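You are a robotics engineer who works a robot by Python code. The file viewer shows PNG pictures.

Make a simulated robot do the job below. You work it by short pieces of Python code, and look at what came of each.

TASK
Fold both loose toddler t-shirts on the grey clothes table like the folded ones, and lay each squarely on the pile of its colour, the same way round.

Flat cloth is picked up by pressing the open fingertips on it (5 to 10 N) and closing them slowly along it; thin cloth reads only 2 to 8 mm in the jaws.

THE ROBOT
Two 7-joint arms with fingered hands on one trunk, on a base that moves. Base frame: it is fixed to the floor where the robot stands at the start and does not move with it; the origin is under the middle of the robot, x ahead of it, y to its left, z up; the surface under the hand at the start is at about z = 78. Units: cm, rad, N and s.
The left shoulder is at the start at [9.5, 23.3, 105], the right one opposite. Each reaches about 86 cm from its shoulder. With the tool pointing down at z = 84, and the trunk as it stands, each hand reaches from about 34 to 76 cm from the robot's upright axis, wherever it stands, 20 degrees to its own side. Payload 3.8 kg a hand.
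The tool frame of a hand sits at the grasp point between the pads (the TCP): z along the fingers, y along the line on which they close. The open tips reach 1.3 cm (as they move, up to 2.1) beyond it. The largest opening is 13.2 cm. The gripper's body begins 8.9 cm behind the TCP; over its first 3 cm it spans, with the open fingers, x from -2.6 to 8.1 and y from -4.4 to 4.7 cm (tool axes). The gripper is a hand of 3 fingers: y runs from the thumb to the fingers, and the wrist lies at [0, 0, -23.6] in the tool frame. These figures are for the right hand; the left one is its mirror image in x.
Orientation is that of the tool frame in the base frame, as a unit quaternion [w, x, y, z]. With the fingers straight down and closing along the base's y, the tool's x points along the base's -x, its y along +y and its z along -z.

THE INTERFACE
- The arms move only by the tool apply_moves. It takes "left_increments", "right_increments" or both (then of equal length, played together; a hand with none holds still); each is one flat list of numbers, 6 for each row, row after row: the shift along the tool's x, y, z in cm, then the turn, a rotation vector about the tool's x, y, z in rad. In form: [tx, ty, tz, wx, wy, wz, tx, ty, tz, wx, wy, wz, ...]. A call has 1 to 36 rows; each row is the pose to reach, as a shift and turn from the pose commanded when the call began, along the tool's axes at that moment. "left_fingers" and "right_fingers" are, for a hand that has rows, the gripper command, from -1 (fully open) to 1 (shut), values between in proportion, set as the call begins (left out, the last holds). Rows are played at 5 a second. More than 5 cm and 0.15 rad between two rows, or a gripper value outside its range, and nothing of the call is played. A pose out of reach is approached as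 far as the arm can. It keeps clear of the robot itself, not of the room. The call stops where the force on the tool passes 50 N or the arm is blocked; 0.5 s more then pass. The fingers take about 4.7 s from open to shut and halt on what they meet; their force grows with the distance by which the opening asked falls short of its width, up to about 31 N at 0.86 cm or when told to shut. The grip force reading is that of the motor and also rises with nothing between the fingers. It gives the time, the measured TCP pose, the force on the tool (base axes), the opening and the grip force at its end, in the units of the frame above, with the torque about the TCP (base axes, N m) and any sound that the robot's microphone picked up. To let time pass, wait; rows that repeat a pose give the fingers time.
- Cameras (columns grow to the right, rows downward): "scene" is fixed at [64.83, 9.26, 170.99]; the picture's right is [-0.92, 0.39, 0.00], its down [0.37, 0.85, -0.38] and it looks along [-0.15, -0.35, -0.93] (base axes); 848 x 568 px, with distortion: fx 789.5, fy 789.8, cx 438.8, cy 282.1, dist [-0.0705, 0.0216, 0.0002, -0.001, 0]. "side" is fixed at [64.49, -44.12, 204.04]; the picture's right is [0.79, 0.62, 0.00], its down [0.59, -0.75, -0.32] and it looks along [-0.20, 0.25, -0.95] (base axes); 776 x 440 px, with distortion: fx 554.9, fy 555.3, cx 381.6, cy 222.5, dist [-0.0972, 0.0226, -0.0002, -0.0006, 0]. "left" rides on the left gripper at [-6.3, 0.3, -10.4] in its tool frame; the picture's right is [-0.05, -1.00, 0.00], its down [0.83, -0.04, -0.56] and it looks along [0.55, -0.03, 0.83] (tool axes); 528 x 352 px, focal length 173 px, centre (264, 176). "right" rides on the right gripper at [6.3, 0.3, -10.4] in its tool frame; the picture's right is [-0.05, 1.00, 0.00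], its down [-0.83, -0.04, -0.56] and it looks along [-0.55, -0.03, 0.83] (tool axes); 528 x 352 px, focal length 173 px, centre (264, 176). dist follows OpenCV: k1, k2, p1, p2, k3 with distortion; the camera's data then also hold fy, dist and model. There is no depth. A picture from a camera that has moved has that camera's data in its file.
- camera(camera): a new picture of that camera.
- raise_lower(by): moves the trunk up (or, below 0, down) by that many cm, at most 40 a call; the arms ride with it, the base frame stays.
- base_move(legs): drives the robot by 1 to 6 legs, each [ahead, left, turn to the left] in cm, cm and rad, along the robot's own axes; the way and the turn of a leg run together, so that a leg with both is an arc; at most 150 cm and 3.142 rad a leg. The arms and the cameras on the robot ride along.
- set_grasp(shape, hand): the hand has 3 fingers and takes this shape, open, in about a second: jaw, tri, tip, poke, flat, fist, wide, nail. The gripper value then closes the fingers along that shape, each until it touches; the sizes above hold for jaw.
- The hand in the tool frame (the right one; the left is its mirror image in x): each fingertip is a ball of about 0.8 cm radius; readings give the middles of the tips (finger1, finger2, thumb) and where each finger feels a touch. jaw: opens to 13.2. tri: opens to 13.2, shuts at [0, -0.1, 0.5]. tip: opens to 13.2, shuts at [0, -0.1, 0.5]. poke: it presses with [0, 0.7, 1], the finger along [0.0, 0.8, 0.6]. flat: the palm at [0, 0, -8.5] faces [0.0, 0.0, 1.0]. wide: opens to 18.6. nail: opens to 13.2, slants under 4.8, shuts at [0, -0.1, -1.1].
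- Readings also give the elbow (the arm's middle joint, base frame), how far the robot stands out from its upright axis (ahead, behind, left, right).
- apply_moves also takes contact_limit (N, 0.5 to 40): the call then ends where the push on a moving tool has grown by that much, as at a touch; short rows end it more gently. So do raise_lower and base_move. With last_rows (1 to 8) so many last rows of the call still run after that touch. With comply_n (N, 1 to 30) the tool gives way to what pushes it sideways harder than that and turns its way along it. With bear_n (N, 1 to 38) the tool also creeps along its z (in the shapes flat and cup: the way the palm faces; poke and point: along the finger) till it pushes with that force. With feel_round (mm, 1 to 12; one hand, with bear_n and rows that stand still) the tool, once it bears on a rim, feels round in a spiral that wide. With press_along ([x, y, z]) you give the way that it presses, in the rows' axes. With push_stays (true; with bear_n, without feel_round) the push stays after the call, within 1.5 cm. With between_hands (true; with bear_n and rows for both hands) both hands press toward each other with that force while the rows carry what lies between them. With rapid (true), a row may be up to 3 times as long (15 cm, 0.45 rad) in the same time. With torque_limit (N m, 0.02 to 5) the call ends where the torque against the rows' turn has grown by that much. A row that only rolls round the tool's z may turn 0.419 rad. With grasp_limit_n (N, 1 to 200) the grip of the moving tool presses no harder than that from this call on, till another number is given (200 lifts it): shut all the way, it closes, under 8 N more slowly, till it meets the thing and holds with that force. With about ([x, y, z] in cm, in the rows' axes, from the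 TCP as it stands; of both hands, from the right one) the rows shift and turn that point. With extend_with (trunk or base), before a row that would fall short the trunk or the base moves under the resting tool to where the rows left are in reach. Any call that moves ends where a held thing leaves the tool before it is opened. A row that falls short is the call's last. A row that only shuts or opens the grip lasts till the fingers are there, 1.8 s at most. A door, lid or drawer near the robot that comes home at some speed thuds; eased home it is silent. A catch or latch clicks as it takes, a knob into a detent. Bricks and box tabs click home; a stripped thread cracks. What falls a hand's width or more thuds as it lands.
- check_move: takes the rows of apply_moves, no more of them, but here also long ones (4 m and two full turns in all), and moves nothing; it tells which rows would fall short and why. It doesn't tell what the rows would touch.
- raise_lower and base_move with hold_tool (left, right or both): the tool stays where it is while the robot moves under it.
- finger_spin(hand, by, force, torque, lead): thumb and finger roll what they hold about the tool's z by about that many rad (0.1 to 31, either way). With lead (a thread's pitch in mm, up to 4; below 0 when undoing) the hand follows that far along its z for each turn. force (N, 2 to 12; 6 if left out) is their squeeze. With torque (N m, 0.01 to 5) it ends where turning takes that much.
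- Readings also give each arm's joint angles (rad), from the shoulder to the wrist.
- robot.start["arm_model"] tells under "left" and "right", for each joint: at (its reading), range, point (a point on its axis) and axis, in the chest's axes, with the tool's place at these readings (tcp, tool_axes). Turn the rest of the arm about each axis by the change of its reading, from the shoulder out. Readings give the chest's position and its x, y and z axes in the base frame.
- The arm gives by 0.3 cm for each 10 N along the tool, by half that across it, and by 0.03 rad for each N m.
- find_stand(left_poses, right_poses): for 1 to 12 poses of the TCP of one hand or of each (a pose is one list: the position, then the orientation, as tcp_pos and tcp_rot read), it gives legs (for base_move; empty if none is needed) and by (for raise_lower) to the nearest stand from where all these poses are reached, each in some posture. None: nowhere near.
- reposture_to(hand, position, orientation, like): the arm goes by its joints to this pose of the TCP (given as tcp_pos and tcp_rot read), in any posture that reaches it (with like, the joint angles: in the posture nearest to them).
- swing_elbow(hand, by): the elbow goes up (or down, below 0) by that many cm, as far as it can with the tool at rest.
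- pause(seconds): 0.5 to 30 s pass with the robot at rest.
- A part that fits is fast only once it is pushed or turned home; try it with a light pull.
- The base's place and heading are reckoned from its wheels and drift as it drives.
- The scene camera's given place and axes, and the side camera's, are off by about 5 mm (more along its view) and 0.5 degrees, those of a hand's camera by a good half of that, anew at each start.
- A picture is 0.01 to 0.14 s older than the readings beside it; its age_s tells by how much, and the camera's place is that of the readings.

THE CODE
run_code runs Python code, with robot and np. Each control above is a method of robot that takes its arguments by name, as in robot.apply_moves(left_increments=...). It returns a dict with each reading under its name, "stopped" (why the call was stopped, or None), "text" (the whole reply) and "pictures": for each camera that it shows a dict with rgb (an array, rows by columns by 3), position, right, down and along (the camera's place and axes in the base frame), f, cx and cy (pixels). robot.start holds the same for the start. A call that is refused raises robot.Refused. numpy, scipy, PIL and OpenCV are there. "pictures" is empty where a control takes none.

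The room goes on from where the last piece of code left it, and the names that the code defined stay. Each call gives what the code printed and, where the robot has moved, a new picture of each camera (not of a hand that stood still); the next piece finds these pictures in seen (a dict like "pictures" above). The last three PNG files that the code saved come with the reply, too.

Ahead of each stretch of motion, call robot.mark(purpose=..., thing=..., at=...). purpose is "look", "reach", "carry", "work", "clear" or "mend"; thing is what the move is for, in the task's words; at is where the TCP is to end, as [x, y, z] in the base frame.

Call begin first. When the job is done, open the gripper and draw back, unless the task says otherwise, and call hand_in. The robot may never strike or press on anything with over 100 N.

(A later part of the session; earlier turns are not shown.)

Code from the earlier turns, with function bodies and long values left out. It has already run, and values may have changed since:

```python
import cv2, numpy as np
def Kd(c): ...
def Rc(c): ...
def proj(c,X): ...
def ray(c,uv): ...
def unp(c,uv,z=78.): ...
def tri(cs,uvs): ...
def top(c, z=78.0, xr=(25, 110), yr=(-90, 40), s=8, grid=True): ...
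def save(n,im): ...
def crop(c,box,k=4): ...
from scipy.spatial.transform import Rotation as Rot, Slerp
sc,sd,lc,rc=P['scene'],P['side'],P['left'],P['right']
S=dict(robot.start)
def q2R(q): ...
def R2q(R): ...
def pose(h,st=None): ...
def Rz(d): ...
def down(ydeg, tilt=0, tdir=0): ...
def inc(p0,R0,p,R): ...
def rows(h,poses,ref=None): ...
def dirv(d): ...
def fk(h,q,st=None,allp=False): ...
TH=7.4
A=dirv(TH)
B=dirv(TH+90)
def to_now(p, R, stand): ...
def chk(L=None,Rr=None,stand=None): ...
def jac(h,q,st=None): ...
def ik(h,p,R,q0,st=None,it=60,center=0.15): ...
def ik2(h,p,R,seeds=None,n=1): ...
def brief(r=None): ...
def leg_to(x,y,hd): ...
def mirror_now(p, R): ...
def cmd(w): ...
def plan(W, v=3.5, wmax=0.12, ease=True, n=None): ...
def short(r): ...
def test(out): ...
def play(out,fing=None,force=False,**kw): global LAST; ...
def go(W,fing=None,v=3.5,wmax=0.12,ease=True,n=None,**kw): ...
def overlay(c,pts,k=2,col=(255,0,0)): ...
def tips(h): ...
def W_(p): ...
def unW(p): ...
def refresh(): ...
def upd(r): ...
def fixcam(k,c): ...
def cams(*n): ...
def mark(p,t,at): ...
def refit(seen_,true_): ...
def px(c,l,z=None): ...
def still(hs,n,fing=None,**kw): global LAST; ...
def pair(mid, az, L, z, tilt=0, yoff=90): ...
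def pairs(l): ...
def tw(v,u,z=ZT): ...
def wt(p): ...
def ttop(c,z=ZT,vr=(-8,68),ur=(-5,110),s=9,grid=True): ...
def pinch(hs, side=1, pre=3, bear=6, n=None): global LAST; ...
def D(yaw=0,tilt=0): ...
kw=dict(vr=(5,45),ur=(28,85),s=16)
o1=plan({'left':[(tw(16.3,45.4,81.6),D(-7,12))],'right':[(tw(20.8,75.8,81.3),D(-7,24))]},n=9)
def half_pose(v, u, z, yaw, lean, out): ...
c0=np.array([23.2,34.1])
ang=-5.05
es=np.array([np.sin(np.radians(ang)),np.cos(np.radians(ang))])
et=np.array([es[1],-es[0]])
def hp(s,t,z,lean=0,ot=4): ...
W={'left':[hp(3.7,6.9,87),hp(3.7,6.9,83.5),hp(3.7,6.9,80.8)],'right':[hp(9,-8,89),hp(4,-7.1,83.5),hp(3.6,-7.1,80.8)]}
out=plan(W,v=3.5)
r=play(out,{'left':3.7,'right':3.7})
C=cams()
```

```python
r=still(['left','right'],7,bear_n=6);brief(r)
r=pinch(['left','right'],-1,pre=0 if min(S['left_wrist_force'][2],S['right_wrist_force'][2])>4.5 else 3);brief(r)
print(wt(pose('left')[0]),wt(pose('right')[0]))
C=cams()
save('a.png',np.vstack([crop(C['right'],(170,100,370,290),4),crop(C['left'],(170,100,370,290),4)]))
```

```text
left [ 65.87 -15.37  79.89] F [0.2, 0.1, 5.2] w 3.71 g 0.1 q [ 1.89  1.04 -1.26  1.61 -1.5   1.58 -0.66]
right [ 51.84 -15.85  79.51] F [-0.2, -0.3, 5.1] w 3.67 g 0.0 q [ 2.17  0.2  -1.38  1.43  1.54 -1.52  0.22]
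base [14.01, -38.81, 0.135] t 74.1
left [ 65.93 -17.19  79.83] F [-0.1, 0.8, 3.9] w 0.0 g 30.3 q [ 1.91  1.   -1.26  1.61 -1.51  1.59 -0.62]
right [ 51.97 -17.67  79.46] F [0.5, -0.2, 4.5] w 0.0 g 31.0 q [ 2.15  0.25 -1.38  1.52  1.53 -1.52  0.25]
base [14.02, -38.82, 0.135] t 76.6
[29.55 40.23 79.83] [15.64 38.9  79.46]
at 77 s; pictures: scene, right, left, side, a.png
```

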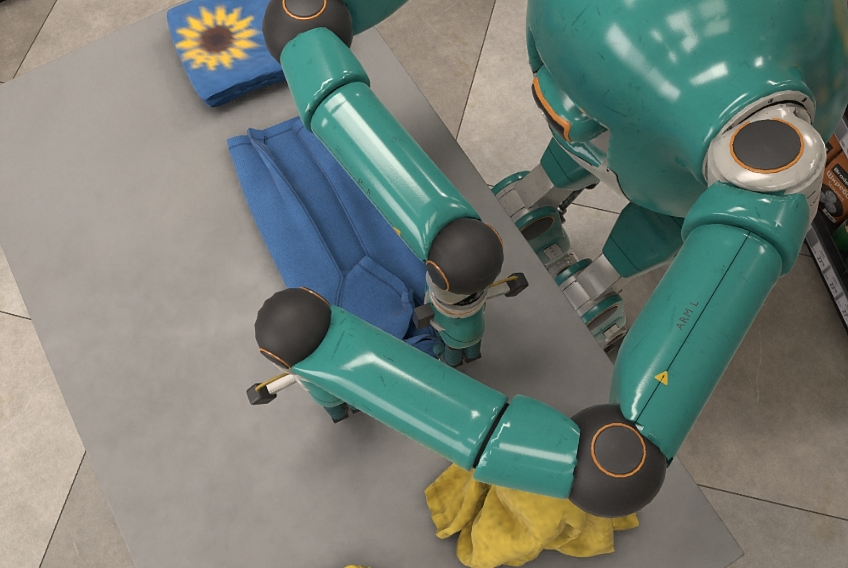

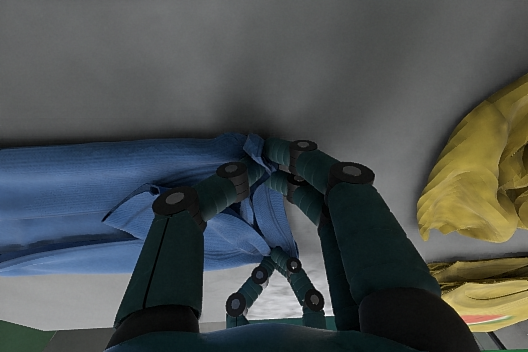

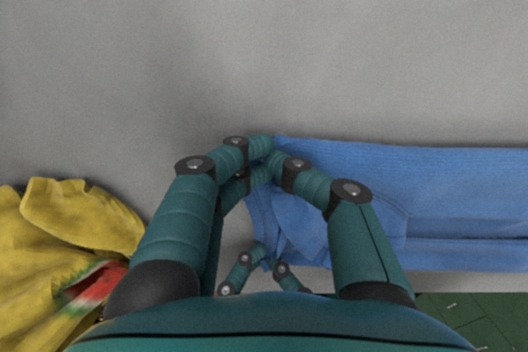

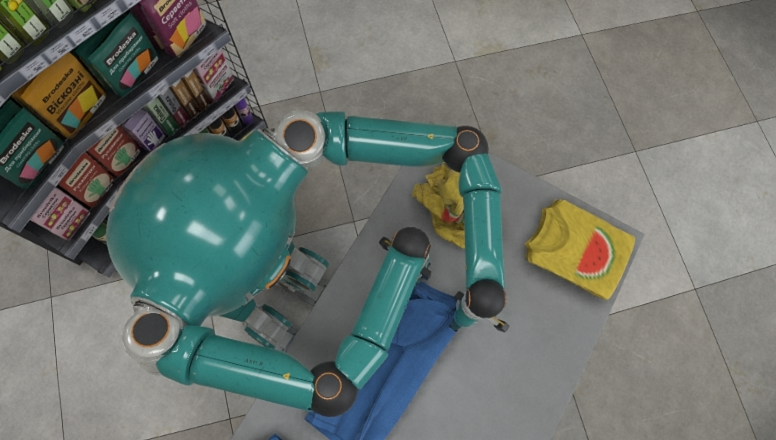

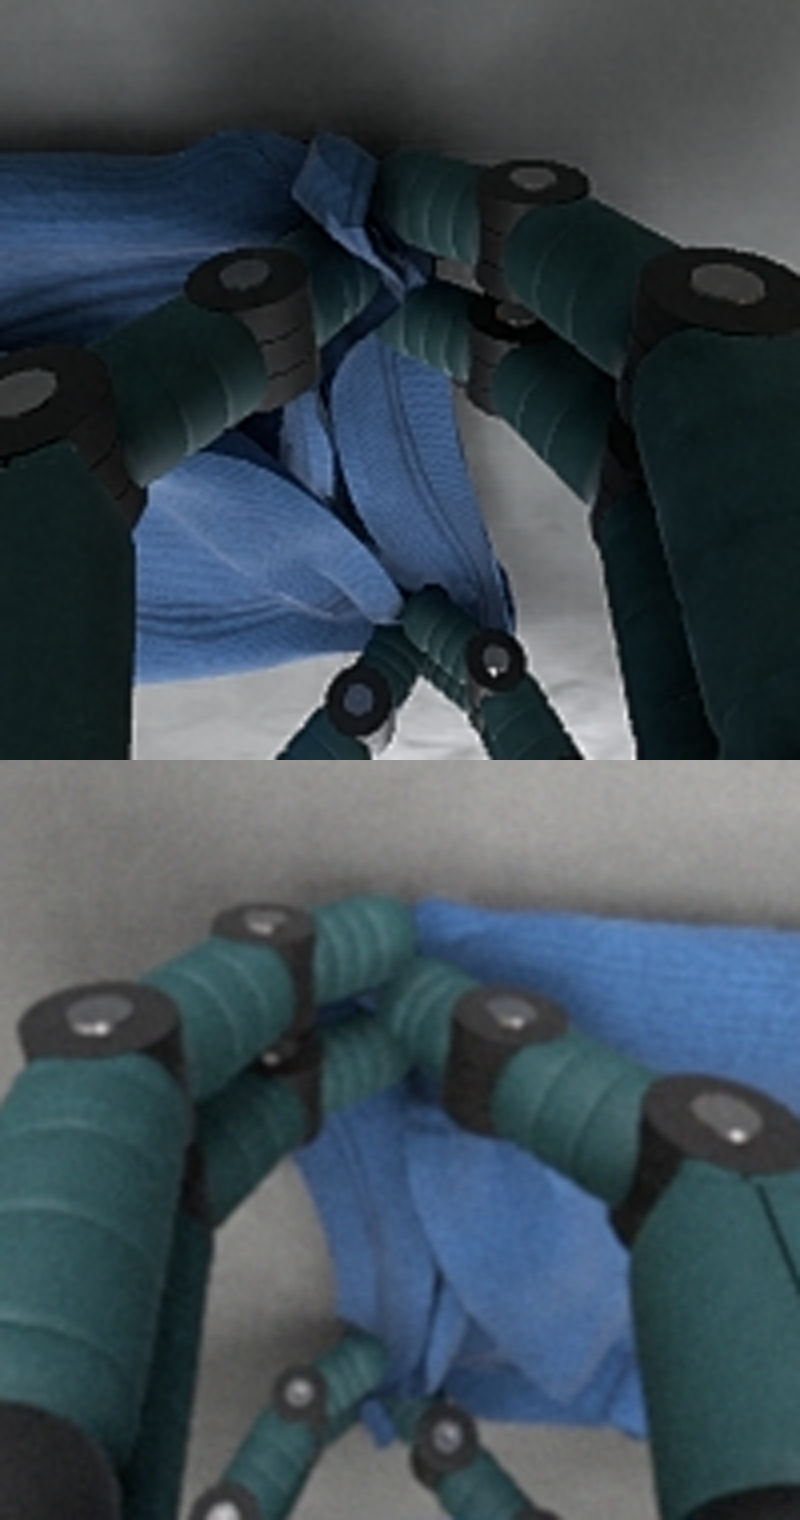

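```python
mark('work','blue t-shirt',hp(40.8,6.9,82.5)[0])
W={'left':[hp(7,6.9,83.5,2),hp(13,6.9,89,8)],'right':[hp(7,-7.1,83.5,2),hp(13,-7.1,89,8)]}
r=go(W,v=2);brief(r)
```

```text
left [ 66.25 -24.58  88.84] F [0.2, 0.0, 0.0] w 0.0 g 31.2 q [ 2.19  0.78 -1.35  1.47 -1.4   1.77 -0.5 ]
right [ 52.31 -25.17  88.86] F [-0.2, 0.2, -0.5] w 0.0 g 31.6 q [ 2.17  0.6  -1.2   1.9   1.63 -1.54  0.31]
base [14.01, -38.81, 0.135] t 79.1
at 79 s; pictures: scene, right, left, side
```

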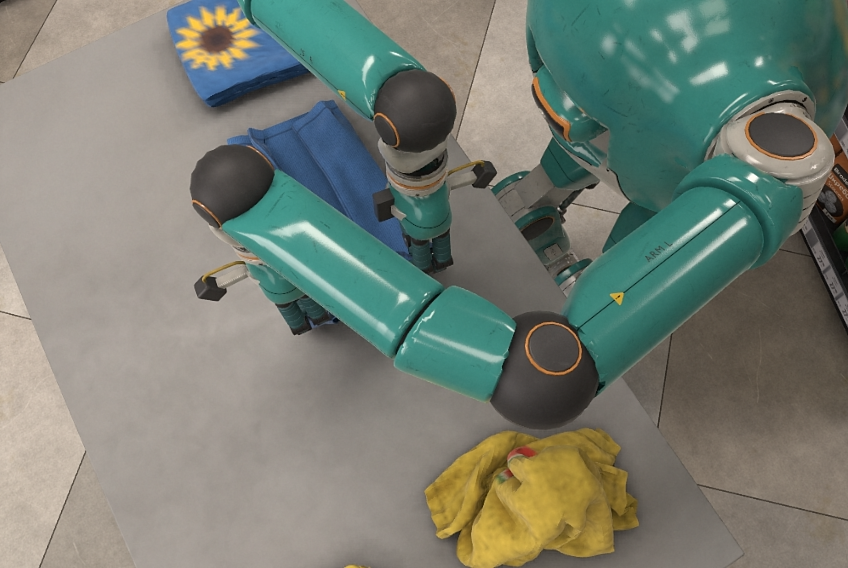

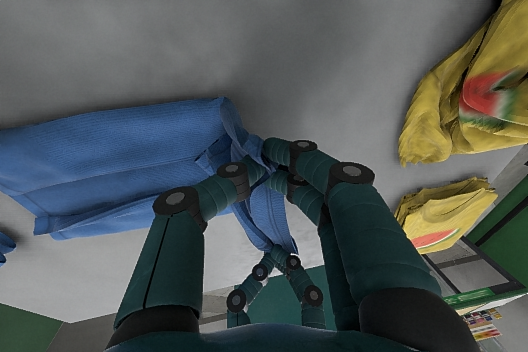

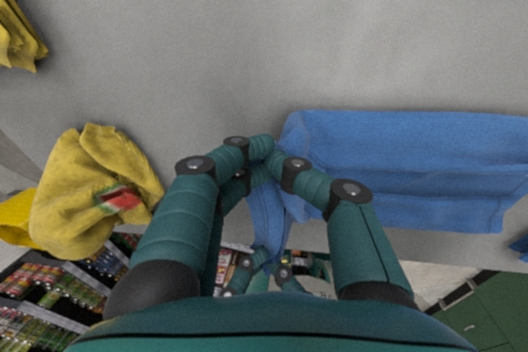

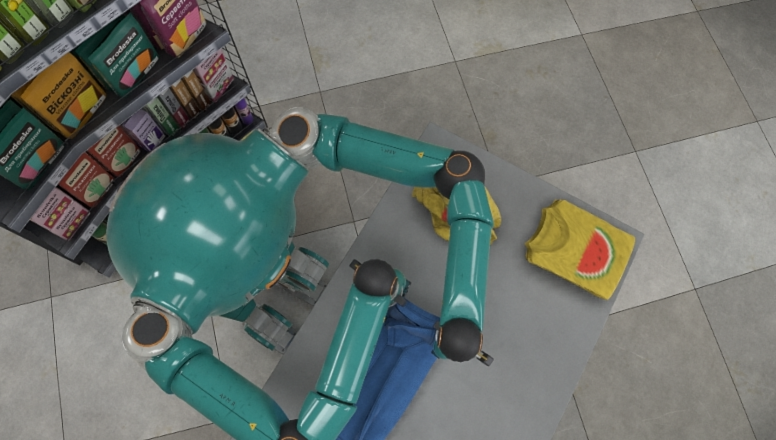

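```python
r=go({'left':[hp(17,6.9,92.5,12)],'right':[hp(17,-7.1,92.5,12)]},v=2)
d=es[0]*A-es[1]*B
x,y,hd=S['robot x, y, heading']
r=upd(robot.base_move(legs=[leg_to(x+14*d[0],y+14*d[1],np.degrees(hd))]));brief(r)
C=cams()
print(wt(pose('left')[0]),wt(pose('right')[0]))
k2=dict(vr=(0,40),ur=(50,108),s=16)
save('a.png',np.vstack([ttop(C['left'],78.5,**k2),ttop(C['right'],78.5,**k2)]))
save('b.png',ttop(C['scene'],78.5,**k2))
```

```text
left [ 66.99 -42.68  92.49] F [0.1, -0.2, 0.1] w 0.0 g 30.9 q [ 2.36  0.64 -1.48  1.32 -1.29  1.79 -0.5 ]
right [ 53.03 -43.3   92.44] F [0.1, 0.2, -0.4] w 0.0 g 31.0 q [ 2.16  0.77 -1.11  2.03  1.7  -1.54  0.29]
base [14.5, -52.67, 0.13] t 83.1
[27.32 65.65 92.49] [13.39 64.46 92.44]
at 86 s; pictures: scene, right, left, side, a.png, b.png
```

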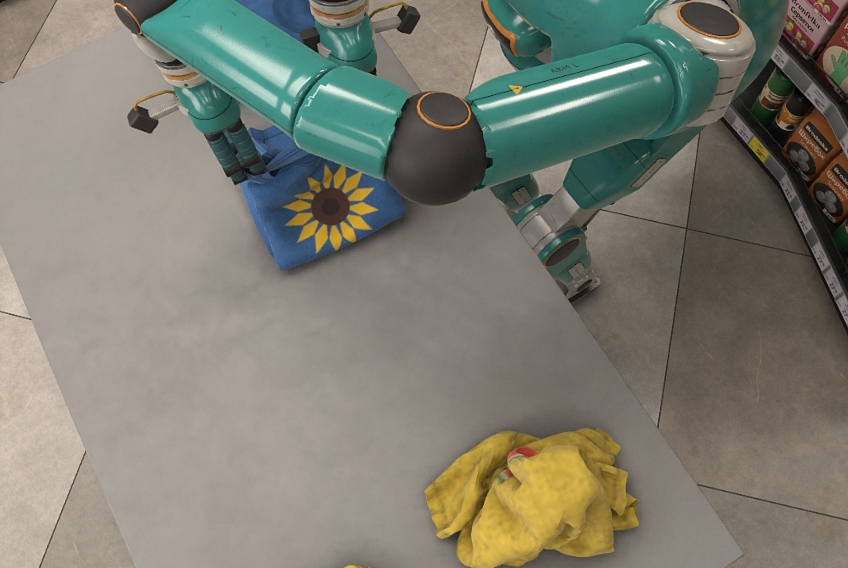

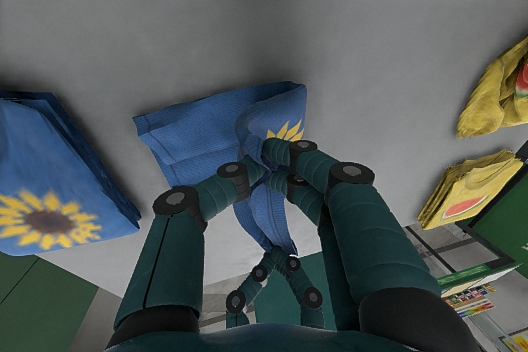

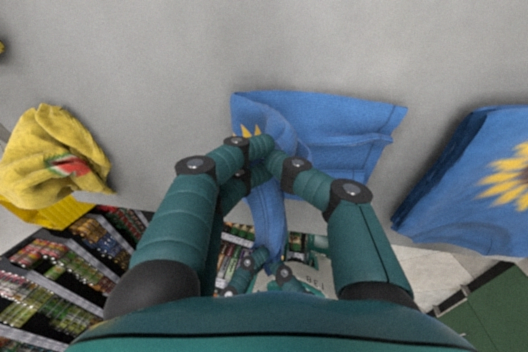

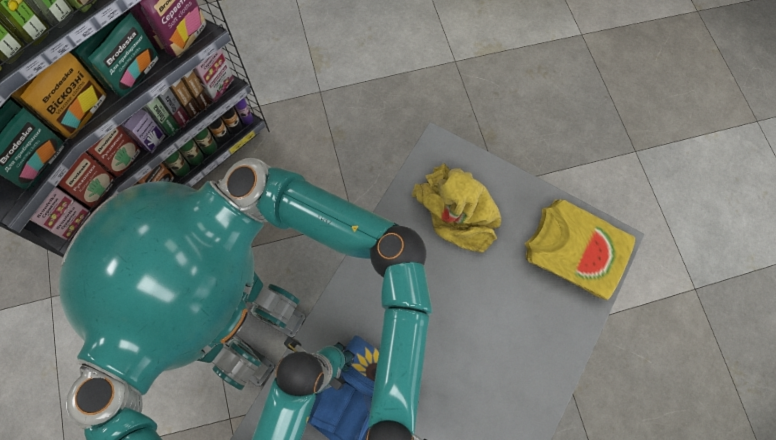

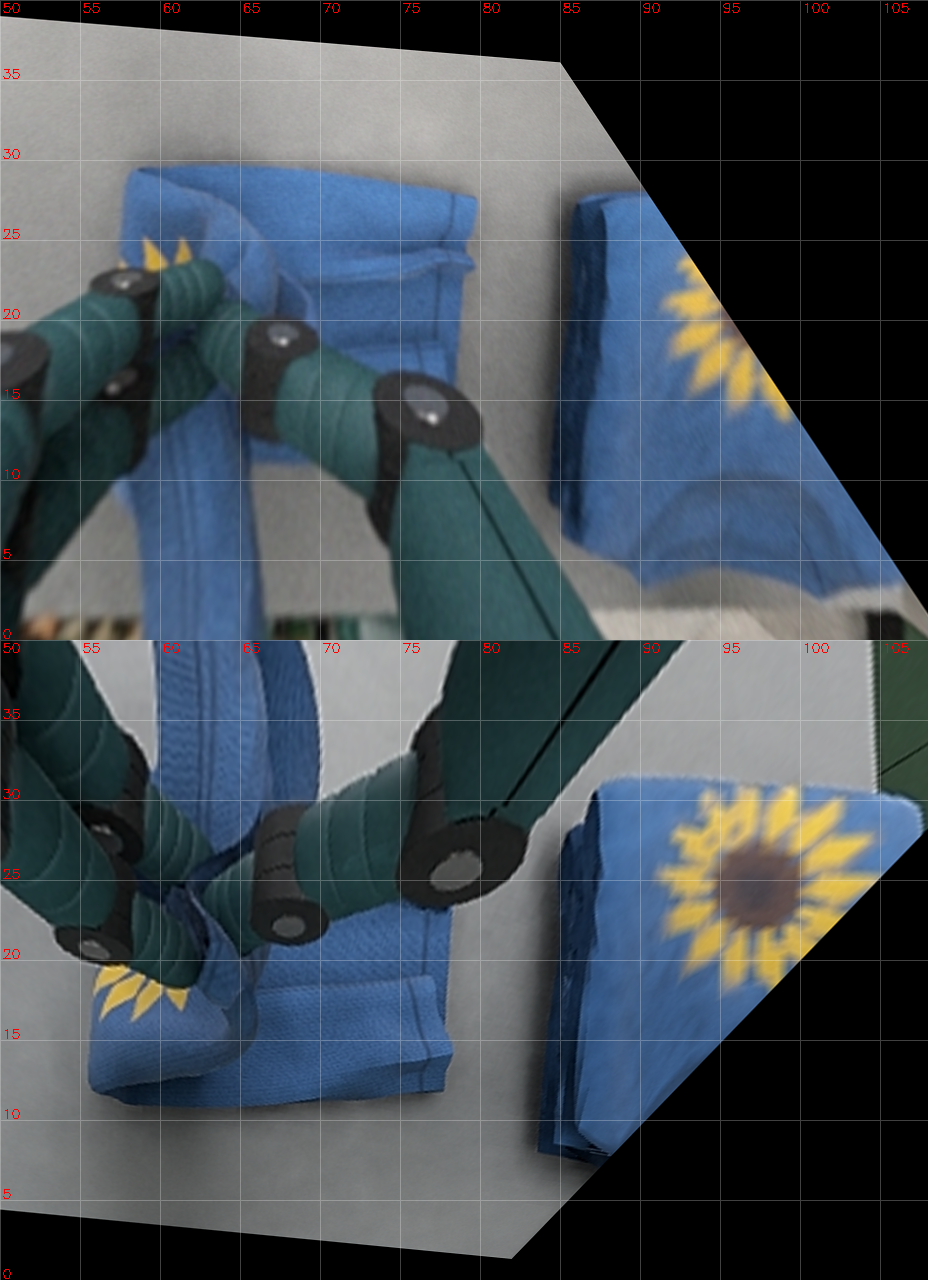

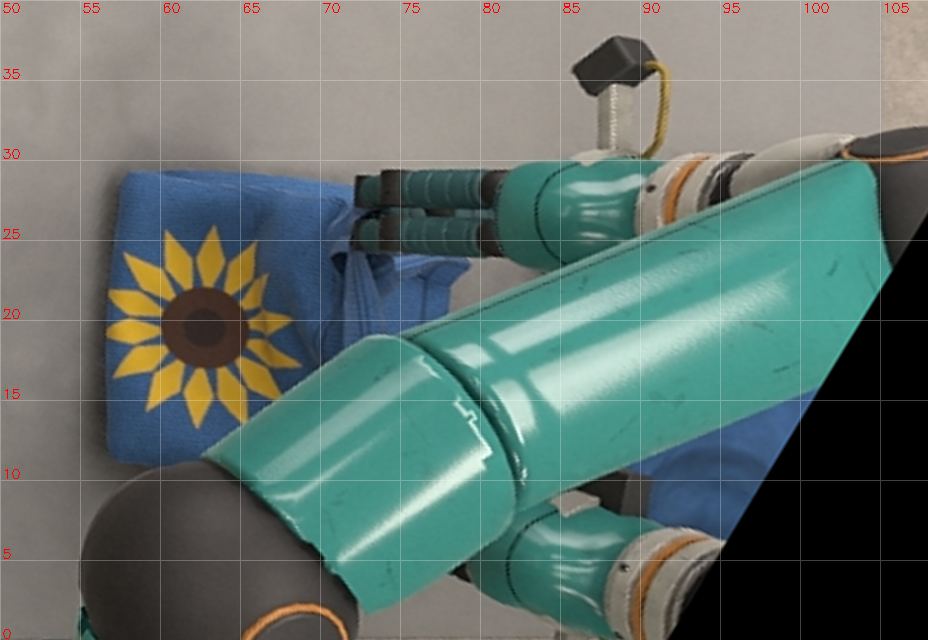

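```python
W={'left':[hp(36.5,6.9,88,22),hp(40.6,6.9,82.4,32)],'right':[hp(36.5,-7.1,88,22),hp(40.6,-7.1,82.4,32)]}
r=go(W,v=2);brief(r)
C=cams()
save('a.png',np.vstack([ttop(C['left'],79,**k2),ttop(C['right'],79,**k2)]))
save('b.png',ttop(C['scene'],79.5,**k2))
```

```text
left [ 67.41 -52.21  82.43] F [0.1, -0.4, 0.4] w 0.0 g 30.6 q [ 2.31  0.01 -1.74  0.67 -1.38  1.87 -0.6 ]
right [ 53.44 -52.79  82.43] F [0.0, 1.2, -0.9] w 0.0 g 31.3 q [ 1.61  1.27 -1.02  2.43  1.42 -1.05  0.05]
base [14.5, -52.69, 0.132] t 92.1
at 95 s; pictures: scene, right, left, side, a.png, b.png
```

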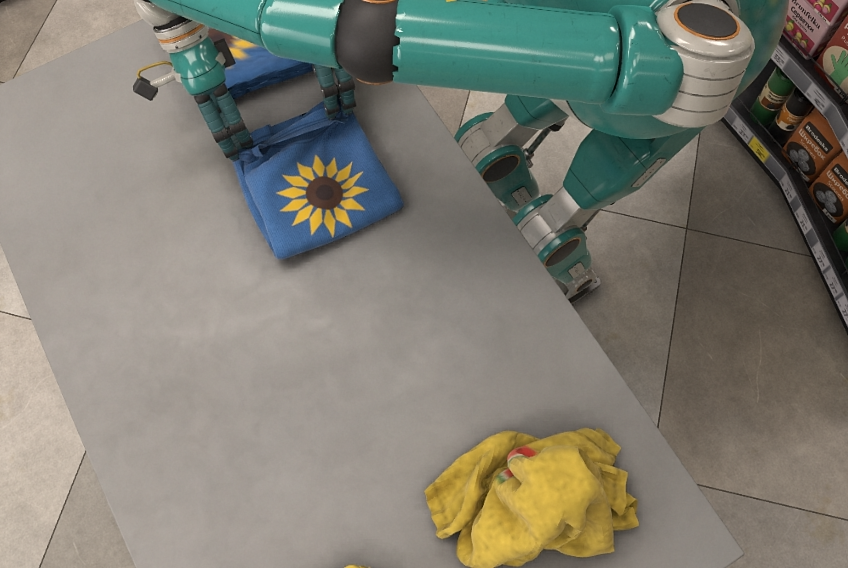

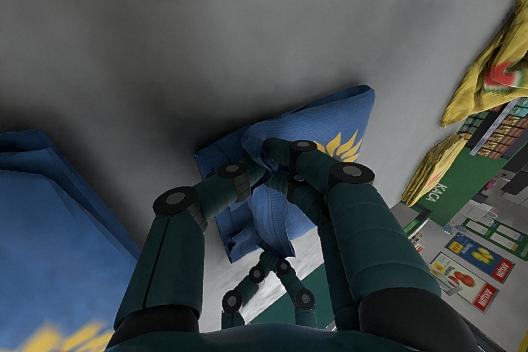

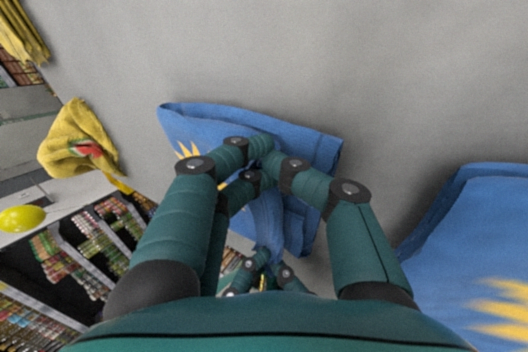

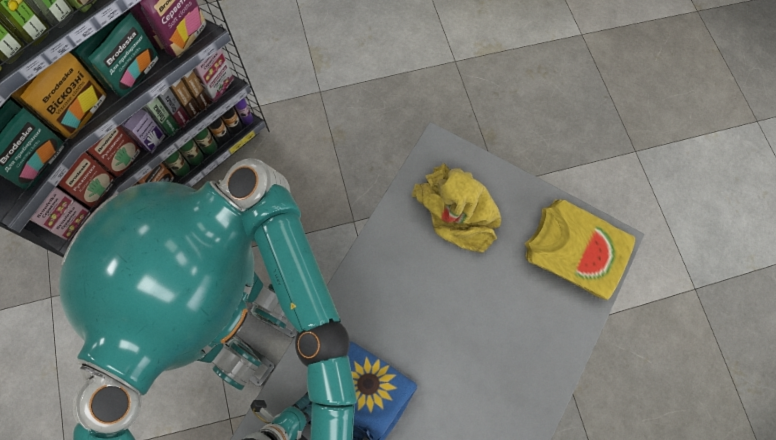

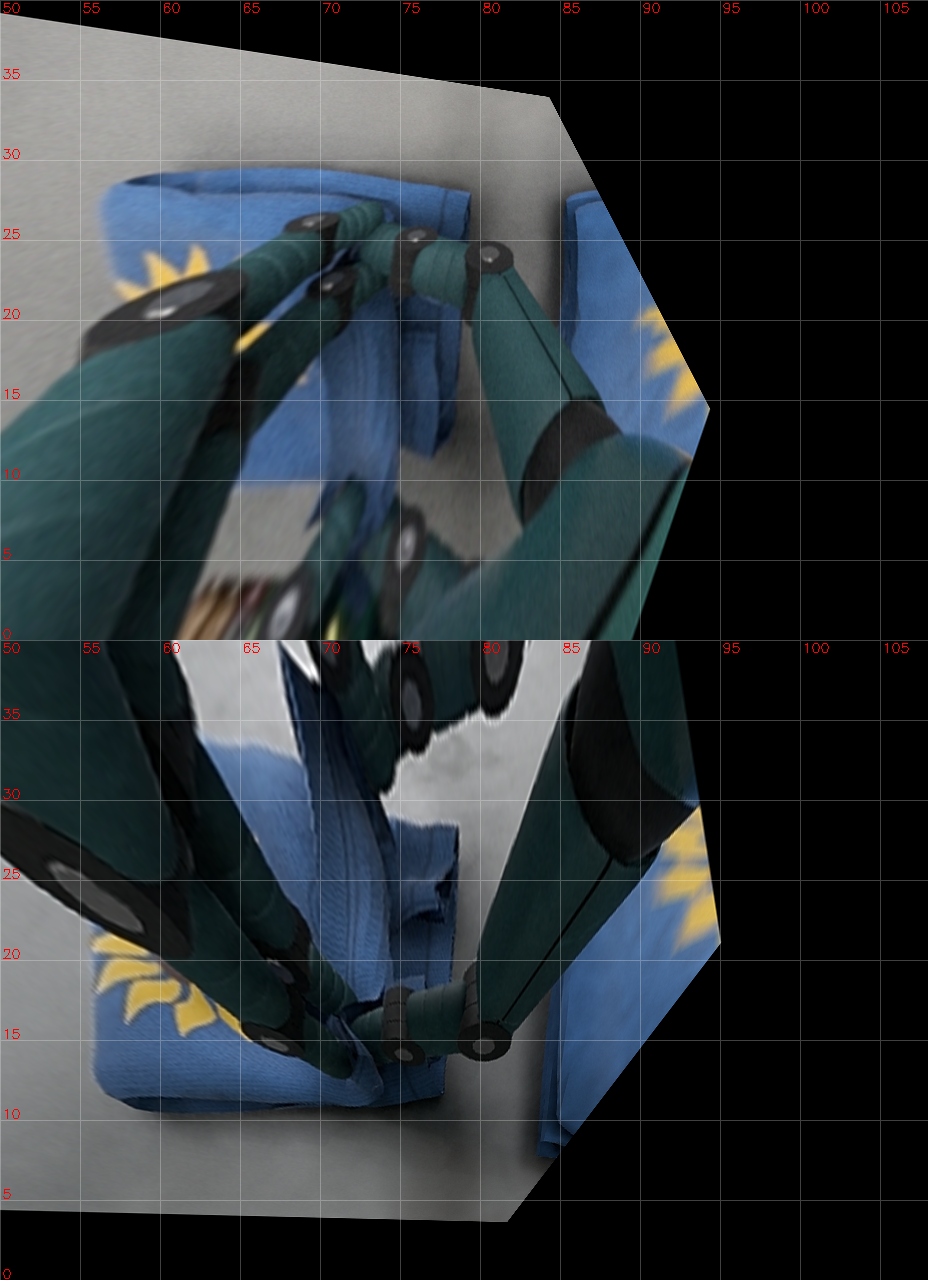

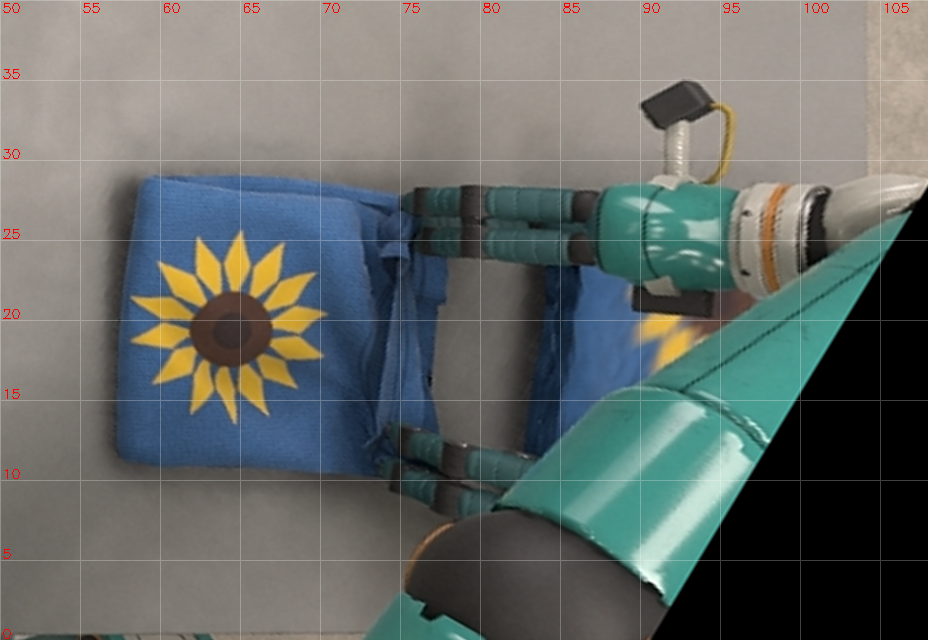

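```python
mark('clear','blue t-shirt',hp(42,6.9,92)[0])
o1=plan({'left':[hp(41.6,7.5,82.3,27),hp(44.8,7.5,82.2,14)],'right':[hp(41.6,-6.5,82.3,27),hp(44.8,-6.5,82.2,14)]},n=9)
r=play(o1,{'left':3.8,'right':3.8})
r=go({'left':[hp(45,7.5,86,10),hp(38,9,95,0)],'right':[hp(45,-6.5,86,10),hp(44,-6.5,95,0)]},v=3);brief(r)
C=cams()
save('a.png',np.vstack([ttop(C['left'],80,**k2),ttop(C['right'],80,**k2)]))
save('b.png',ttop(C['scene'],80,**k2))
```

```text
left [ 69.47 -49.48  94.91] F [0.3, -0.2, -0.2] w 3.85 g 0.0 q [ 2.38  0.53 -1.43  1.09 -1.2   1.7  -0.57]
right [ 54.24 -56.09  95.05] F [-0.1, 0.1, 0.1] w 3.73 g 0.0 q [ 2.17  1.04 -1.05  2.16  1.88 -1.76  0.18]
base [14.5, -52.69, 0.132] t 100.2
at 100 s; pictures: scene, right, left, side, a.png, b.png
```

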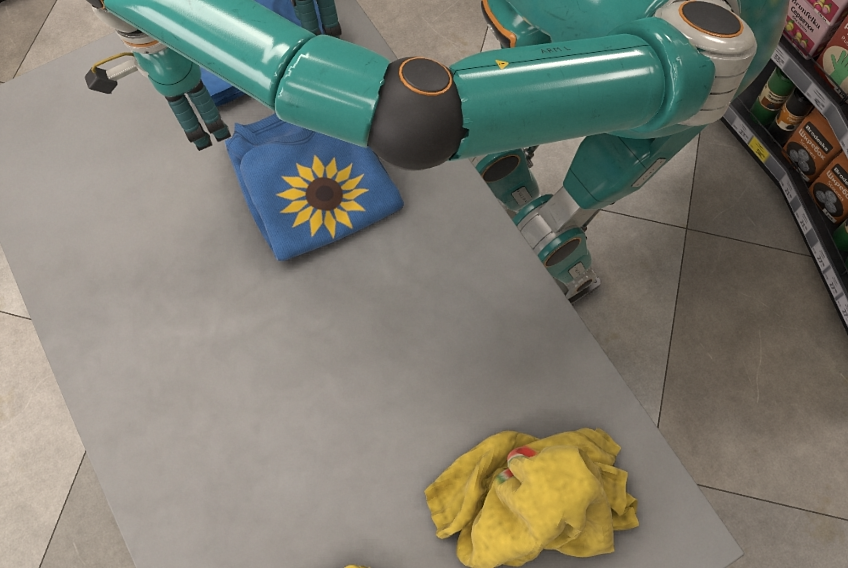

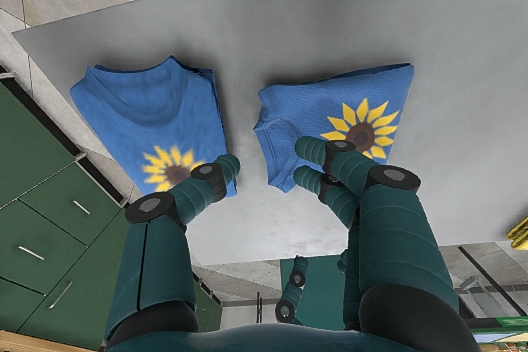

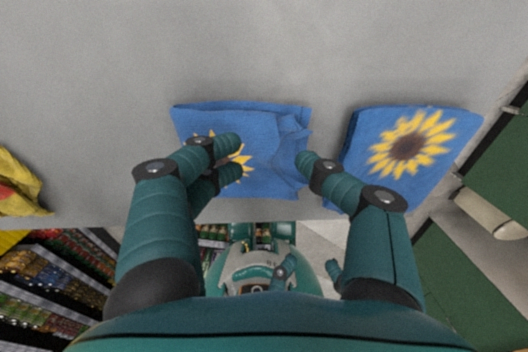

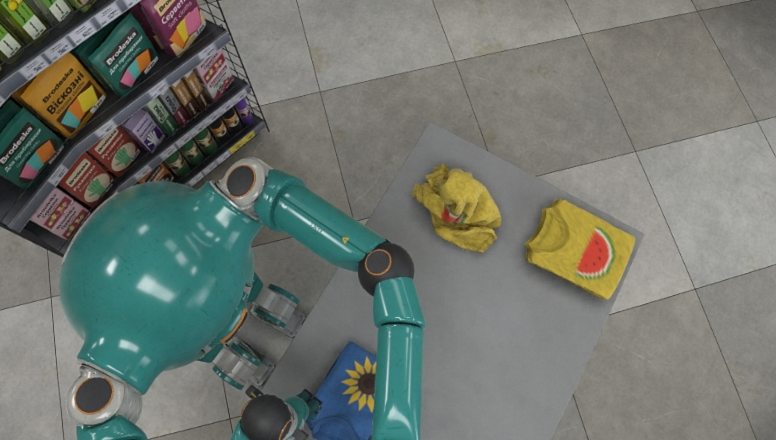

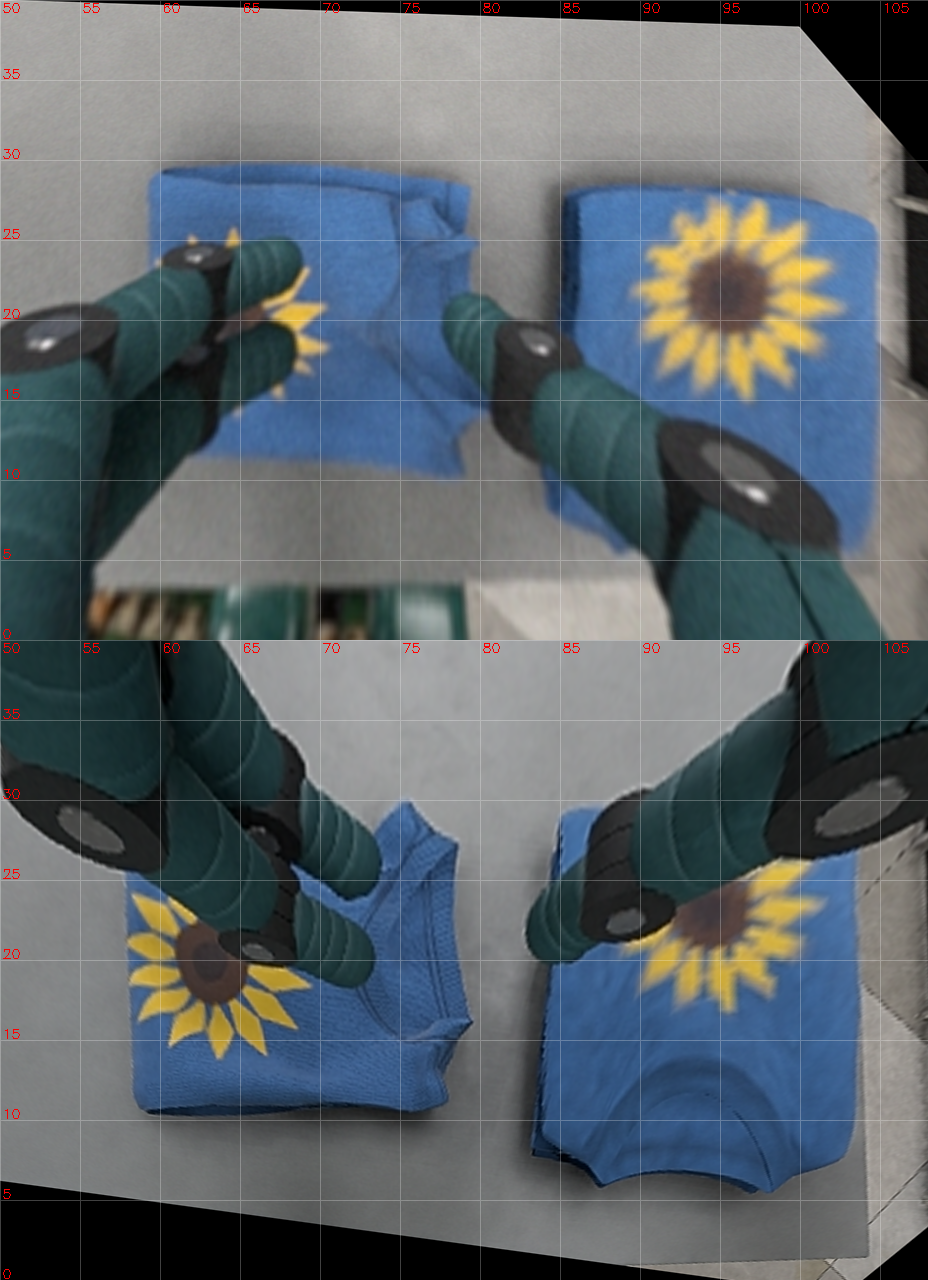

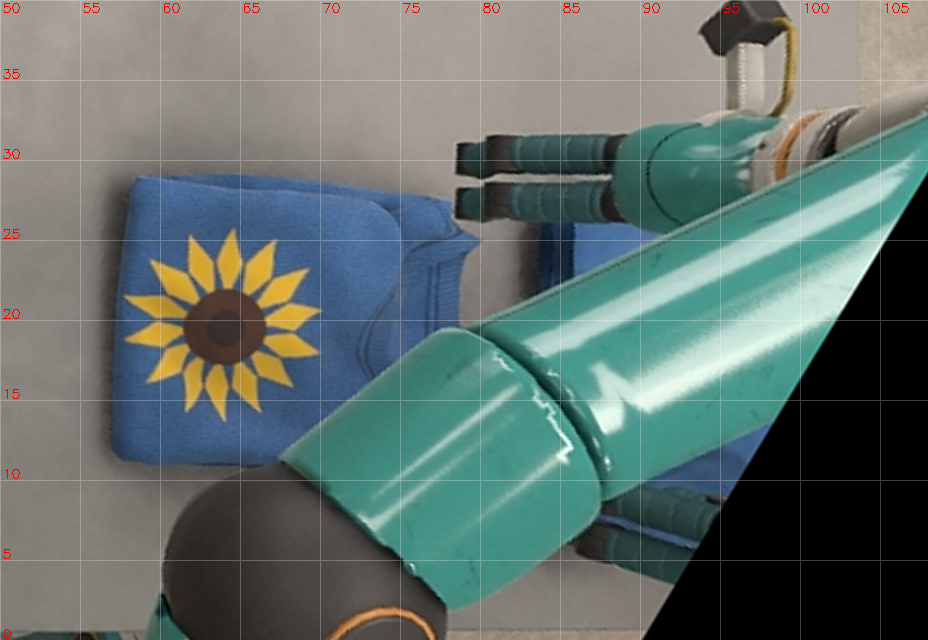

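```python
def triT(cs,uvs):
    X,e=tri(cs,uvs);return wt(X),np.round(e,2)
print('pile flower',triT([C['left'],sc],[(406.5,146),(216,38.5)]))
print('packet flower',triT([C['right'],C['scene']],[(360,137),(324,193)]))
print('pile collarL',triT([C['right'],sc],[(171,56),(337,26)]))
print('pile shoulderL',triT([C['right'],sc],[(210,81),(331,49)]))
print('pile far left',triT([C['left'],sc],[(359,112),(205.5,100)]))
print('pile far right',triT([C['left'],sc],[(483,118),(167,12)]))
save('a.png',np.vstack([crop(C['right'],(50,30,430,220),3),crop(C['left'],(140,70,520,240),3)]))
save('b.png',crop(C['scene'],(200,90,430,280),5))
```

```text
pile flower (array([21.11, 96.37, 78.46]), array([0.31, 0.31]))
packet flower (array([19.47, 63.63, 80.66]), array([0.17, 0.17]))
pile collarL (array([ 5.73, 86.94, 80.96]), array([0.24, 0.24]))
pile shoulderL (array([ 8.63, 83.05, 81.91]), array([0.27, 0.27]))
pile far left (array([26.81, 87.34, 77.75]), array([0., 0.]))
pile far right (array([ 25.82, 103.78,  79.82]), array([0.61, 0.61]))
at 100 s; pictures: a.png, b.png
```

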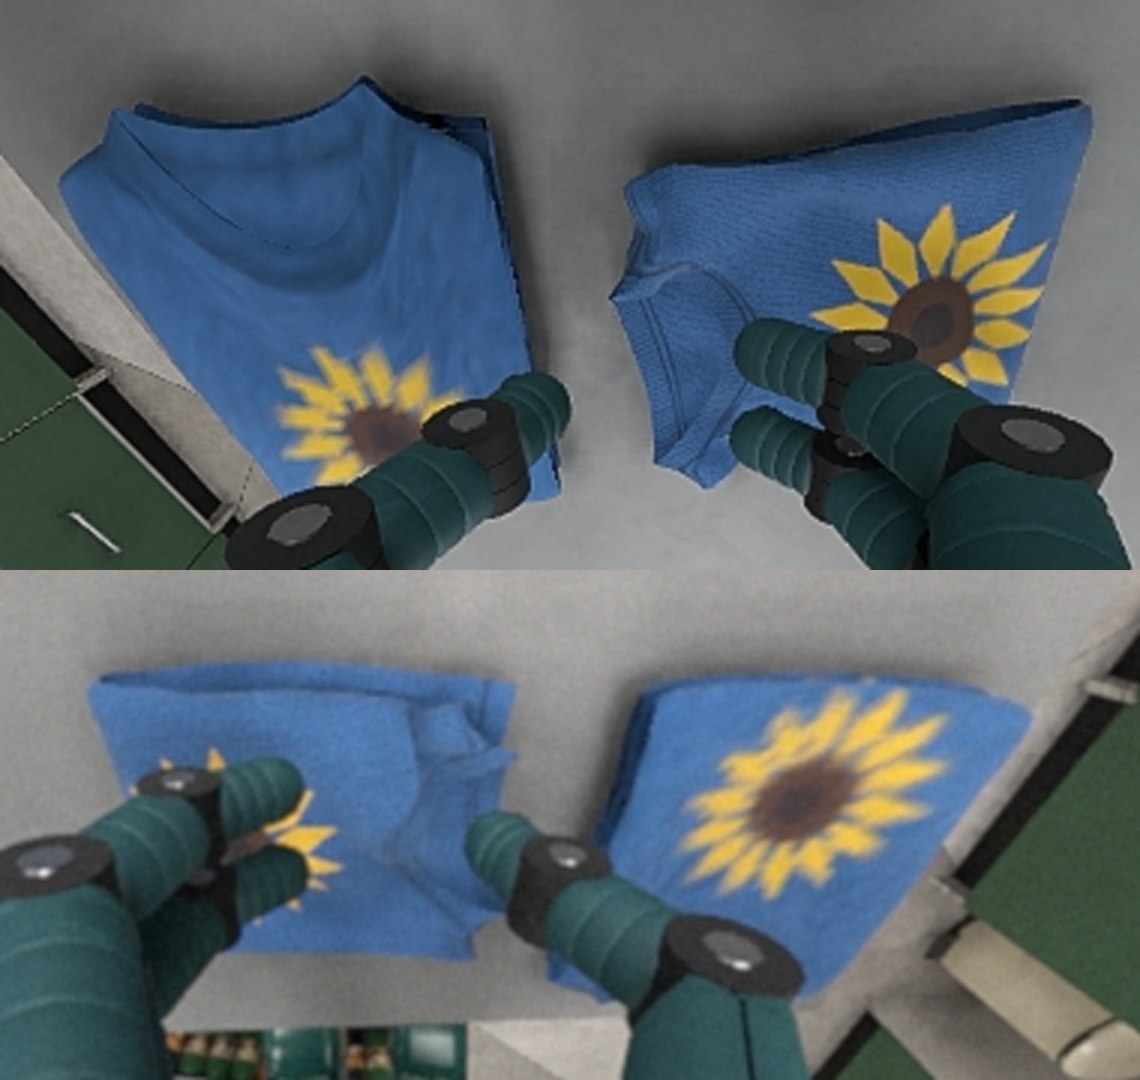

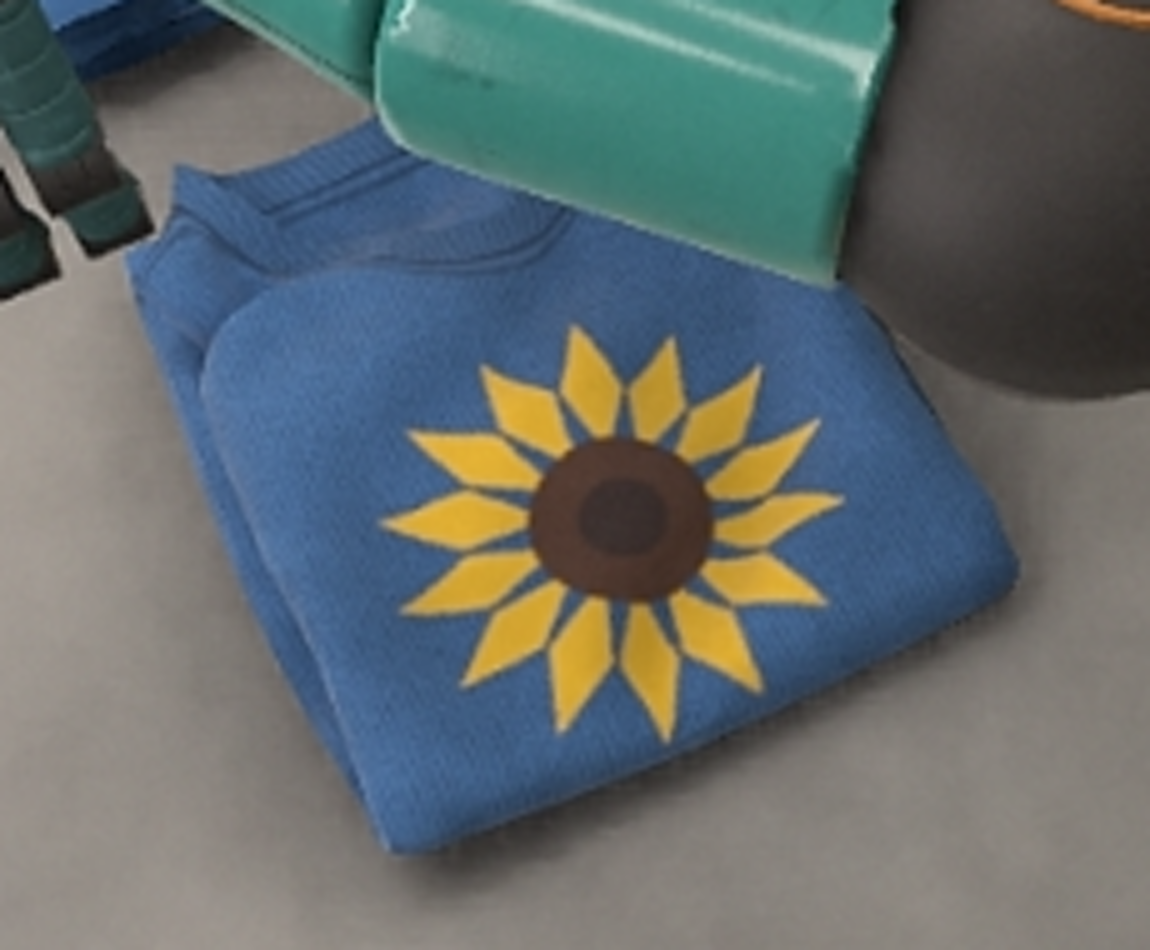

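```python
def pk(vu,az,s,t,z,lean=0,ot=4):
    # packet frame: origin vu at the middle of the folded edge, az (table frame) toward the neck, t to the left when looking toward the neck
    a=TH+az;p=tw(vu[0],vu[1],z)+s*dirv(a)+t*dirv(a+90)
    R=down(a,lean,a)
    R=Rot.from_rotvec(dirv(a)*np.radians(-ot*np.sign(t)))*R
    return p,R
F0=(20.0,57.7);az0=-94
print([wt(pk(F0,az0,1.5,t,80)[0]) for t in(-6.6,6.6)],[wt(pk(F0,az0,1.5,t,80)[0]+pk(F0,az0,1.5,t,80)[1].apply([0,0,-23.6])) for t in(-6.6,6.6)])
sp=tw(-25,80);stand=(sp[0],sp[1],TH+38)
def rob(x,y,z,yd,st):
    return np.array([st[0],st[1],z])+x*dirv(st[2])+y*dirv(st[2]+90),down(st[2]+yd)
L=[rob(52,8,93,140,stand),rob(45,-2,88,200,stand),pk(F0,az0,1.5,-6.6,85),pk(F0,az0,1.5,-6.6,79.3)]
Rr=[rob(43,-20,93,140,stand),rob(52,-20,88,200,stand),pk(F0,az0,1.5,6.6,85),pk(F0,az0,1.5,6.6,79.3)]
print(short(chk(L,Rr,stand)))
```

```text
[array([13.31, 58.74, 80.  ]), array([26.48, 59.66, 80.  ])] [array([ 11.67,  58.62, 103.54]), array([ 28.12,  59.77, 103.54])]
{}
at 100 s; pictures: scene, side
```

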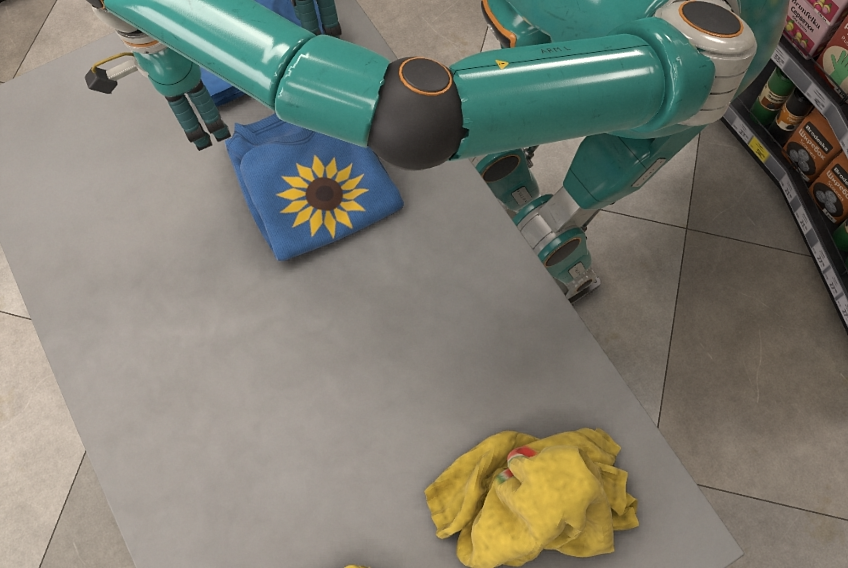

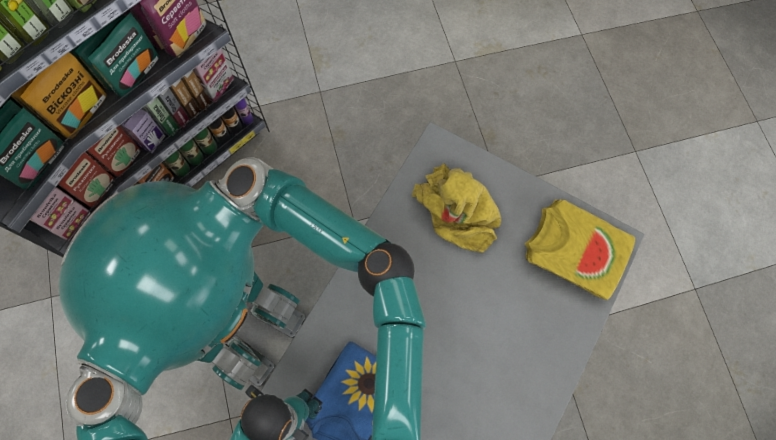

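```python
mark('reach','blue t-shirt',pk(F0,az0,1.5,-6.6,80)[0])
r=upd(robot.base_move(legs=[leg_to(*stand)]))
x,y,hd=S['robot x, y, heading'];st=(x,y,np.degrees(hd))
W={'left':[rob(54,4,93,135,st),rob(46,-2,90,190,st),pk(F0,az0,1.5,-6.6,86.5)],
   'right':[rob(43,-14,93,135,st),rob(50,-19,90,190,st),pk(F0,az0,1.5,6.6,86.5)]}
out=plan(W,v=3.5,wmax=0.135);print(len(out['left']),min(np.linalg.norm(a[0]-b[0]) for a,b in zip(out['left'],out['right'])),test(out))
r=play(out,{'left':5,'right':5});brief(r)
C=cams()
k3=dict(vr=(0,40),ur=(45,103),s=16)
save('a.png',np.vstack([ttop(C['left'],79.5,**k3),ttop(C['right'],79.5,**k3)]))
save('b.png',ttop(C['scene'],79.5,**k3))
```

```text
21 13.200000000000028 {}
left [ 52.22 -37.6   86.5 ] F [-0.1, 0.4, 0.3] w 5.0 g 0.0 q [ 2.52  0.58 -1.72  1.74 -1.19  1.18  2.38]
right [ 65.4  -36.76  86.42] F [0.3, 0.2, 0.2] w 5.0 g 0.2 q [ 1.83  1.11 -1.01  1.72  1.67 -1.74 -2.91]
base [17.21, -63.5, 0.826] t 107.0
at 107 s; pictures: scene, right, left, side, a.png, b.png
```

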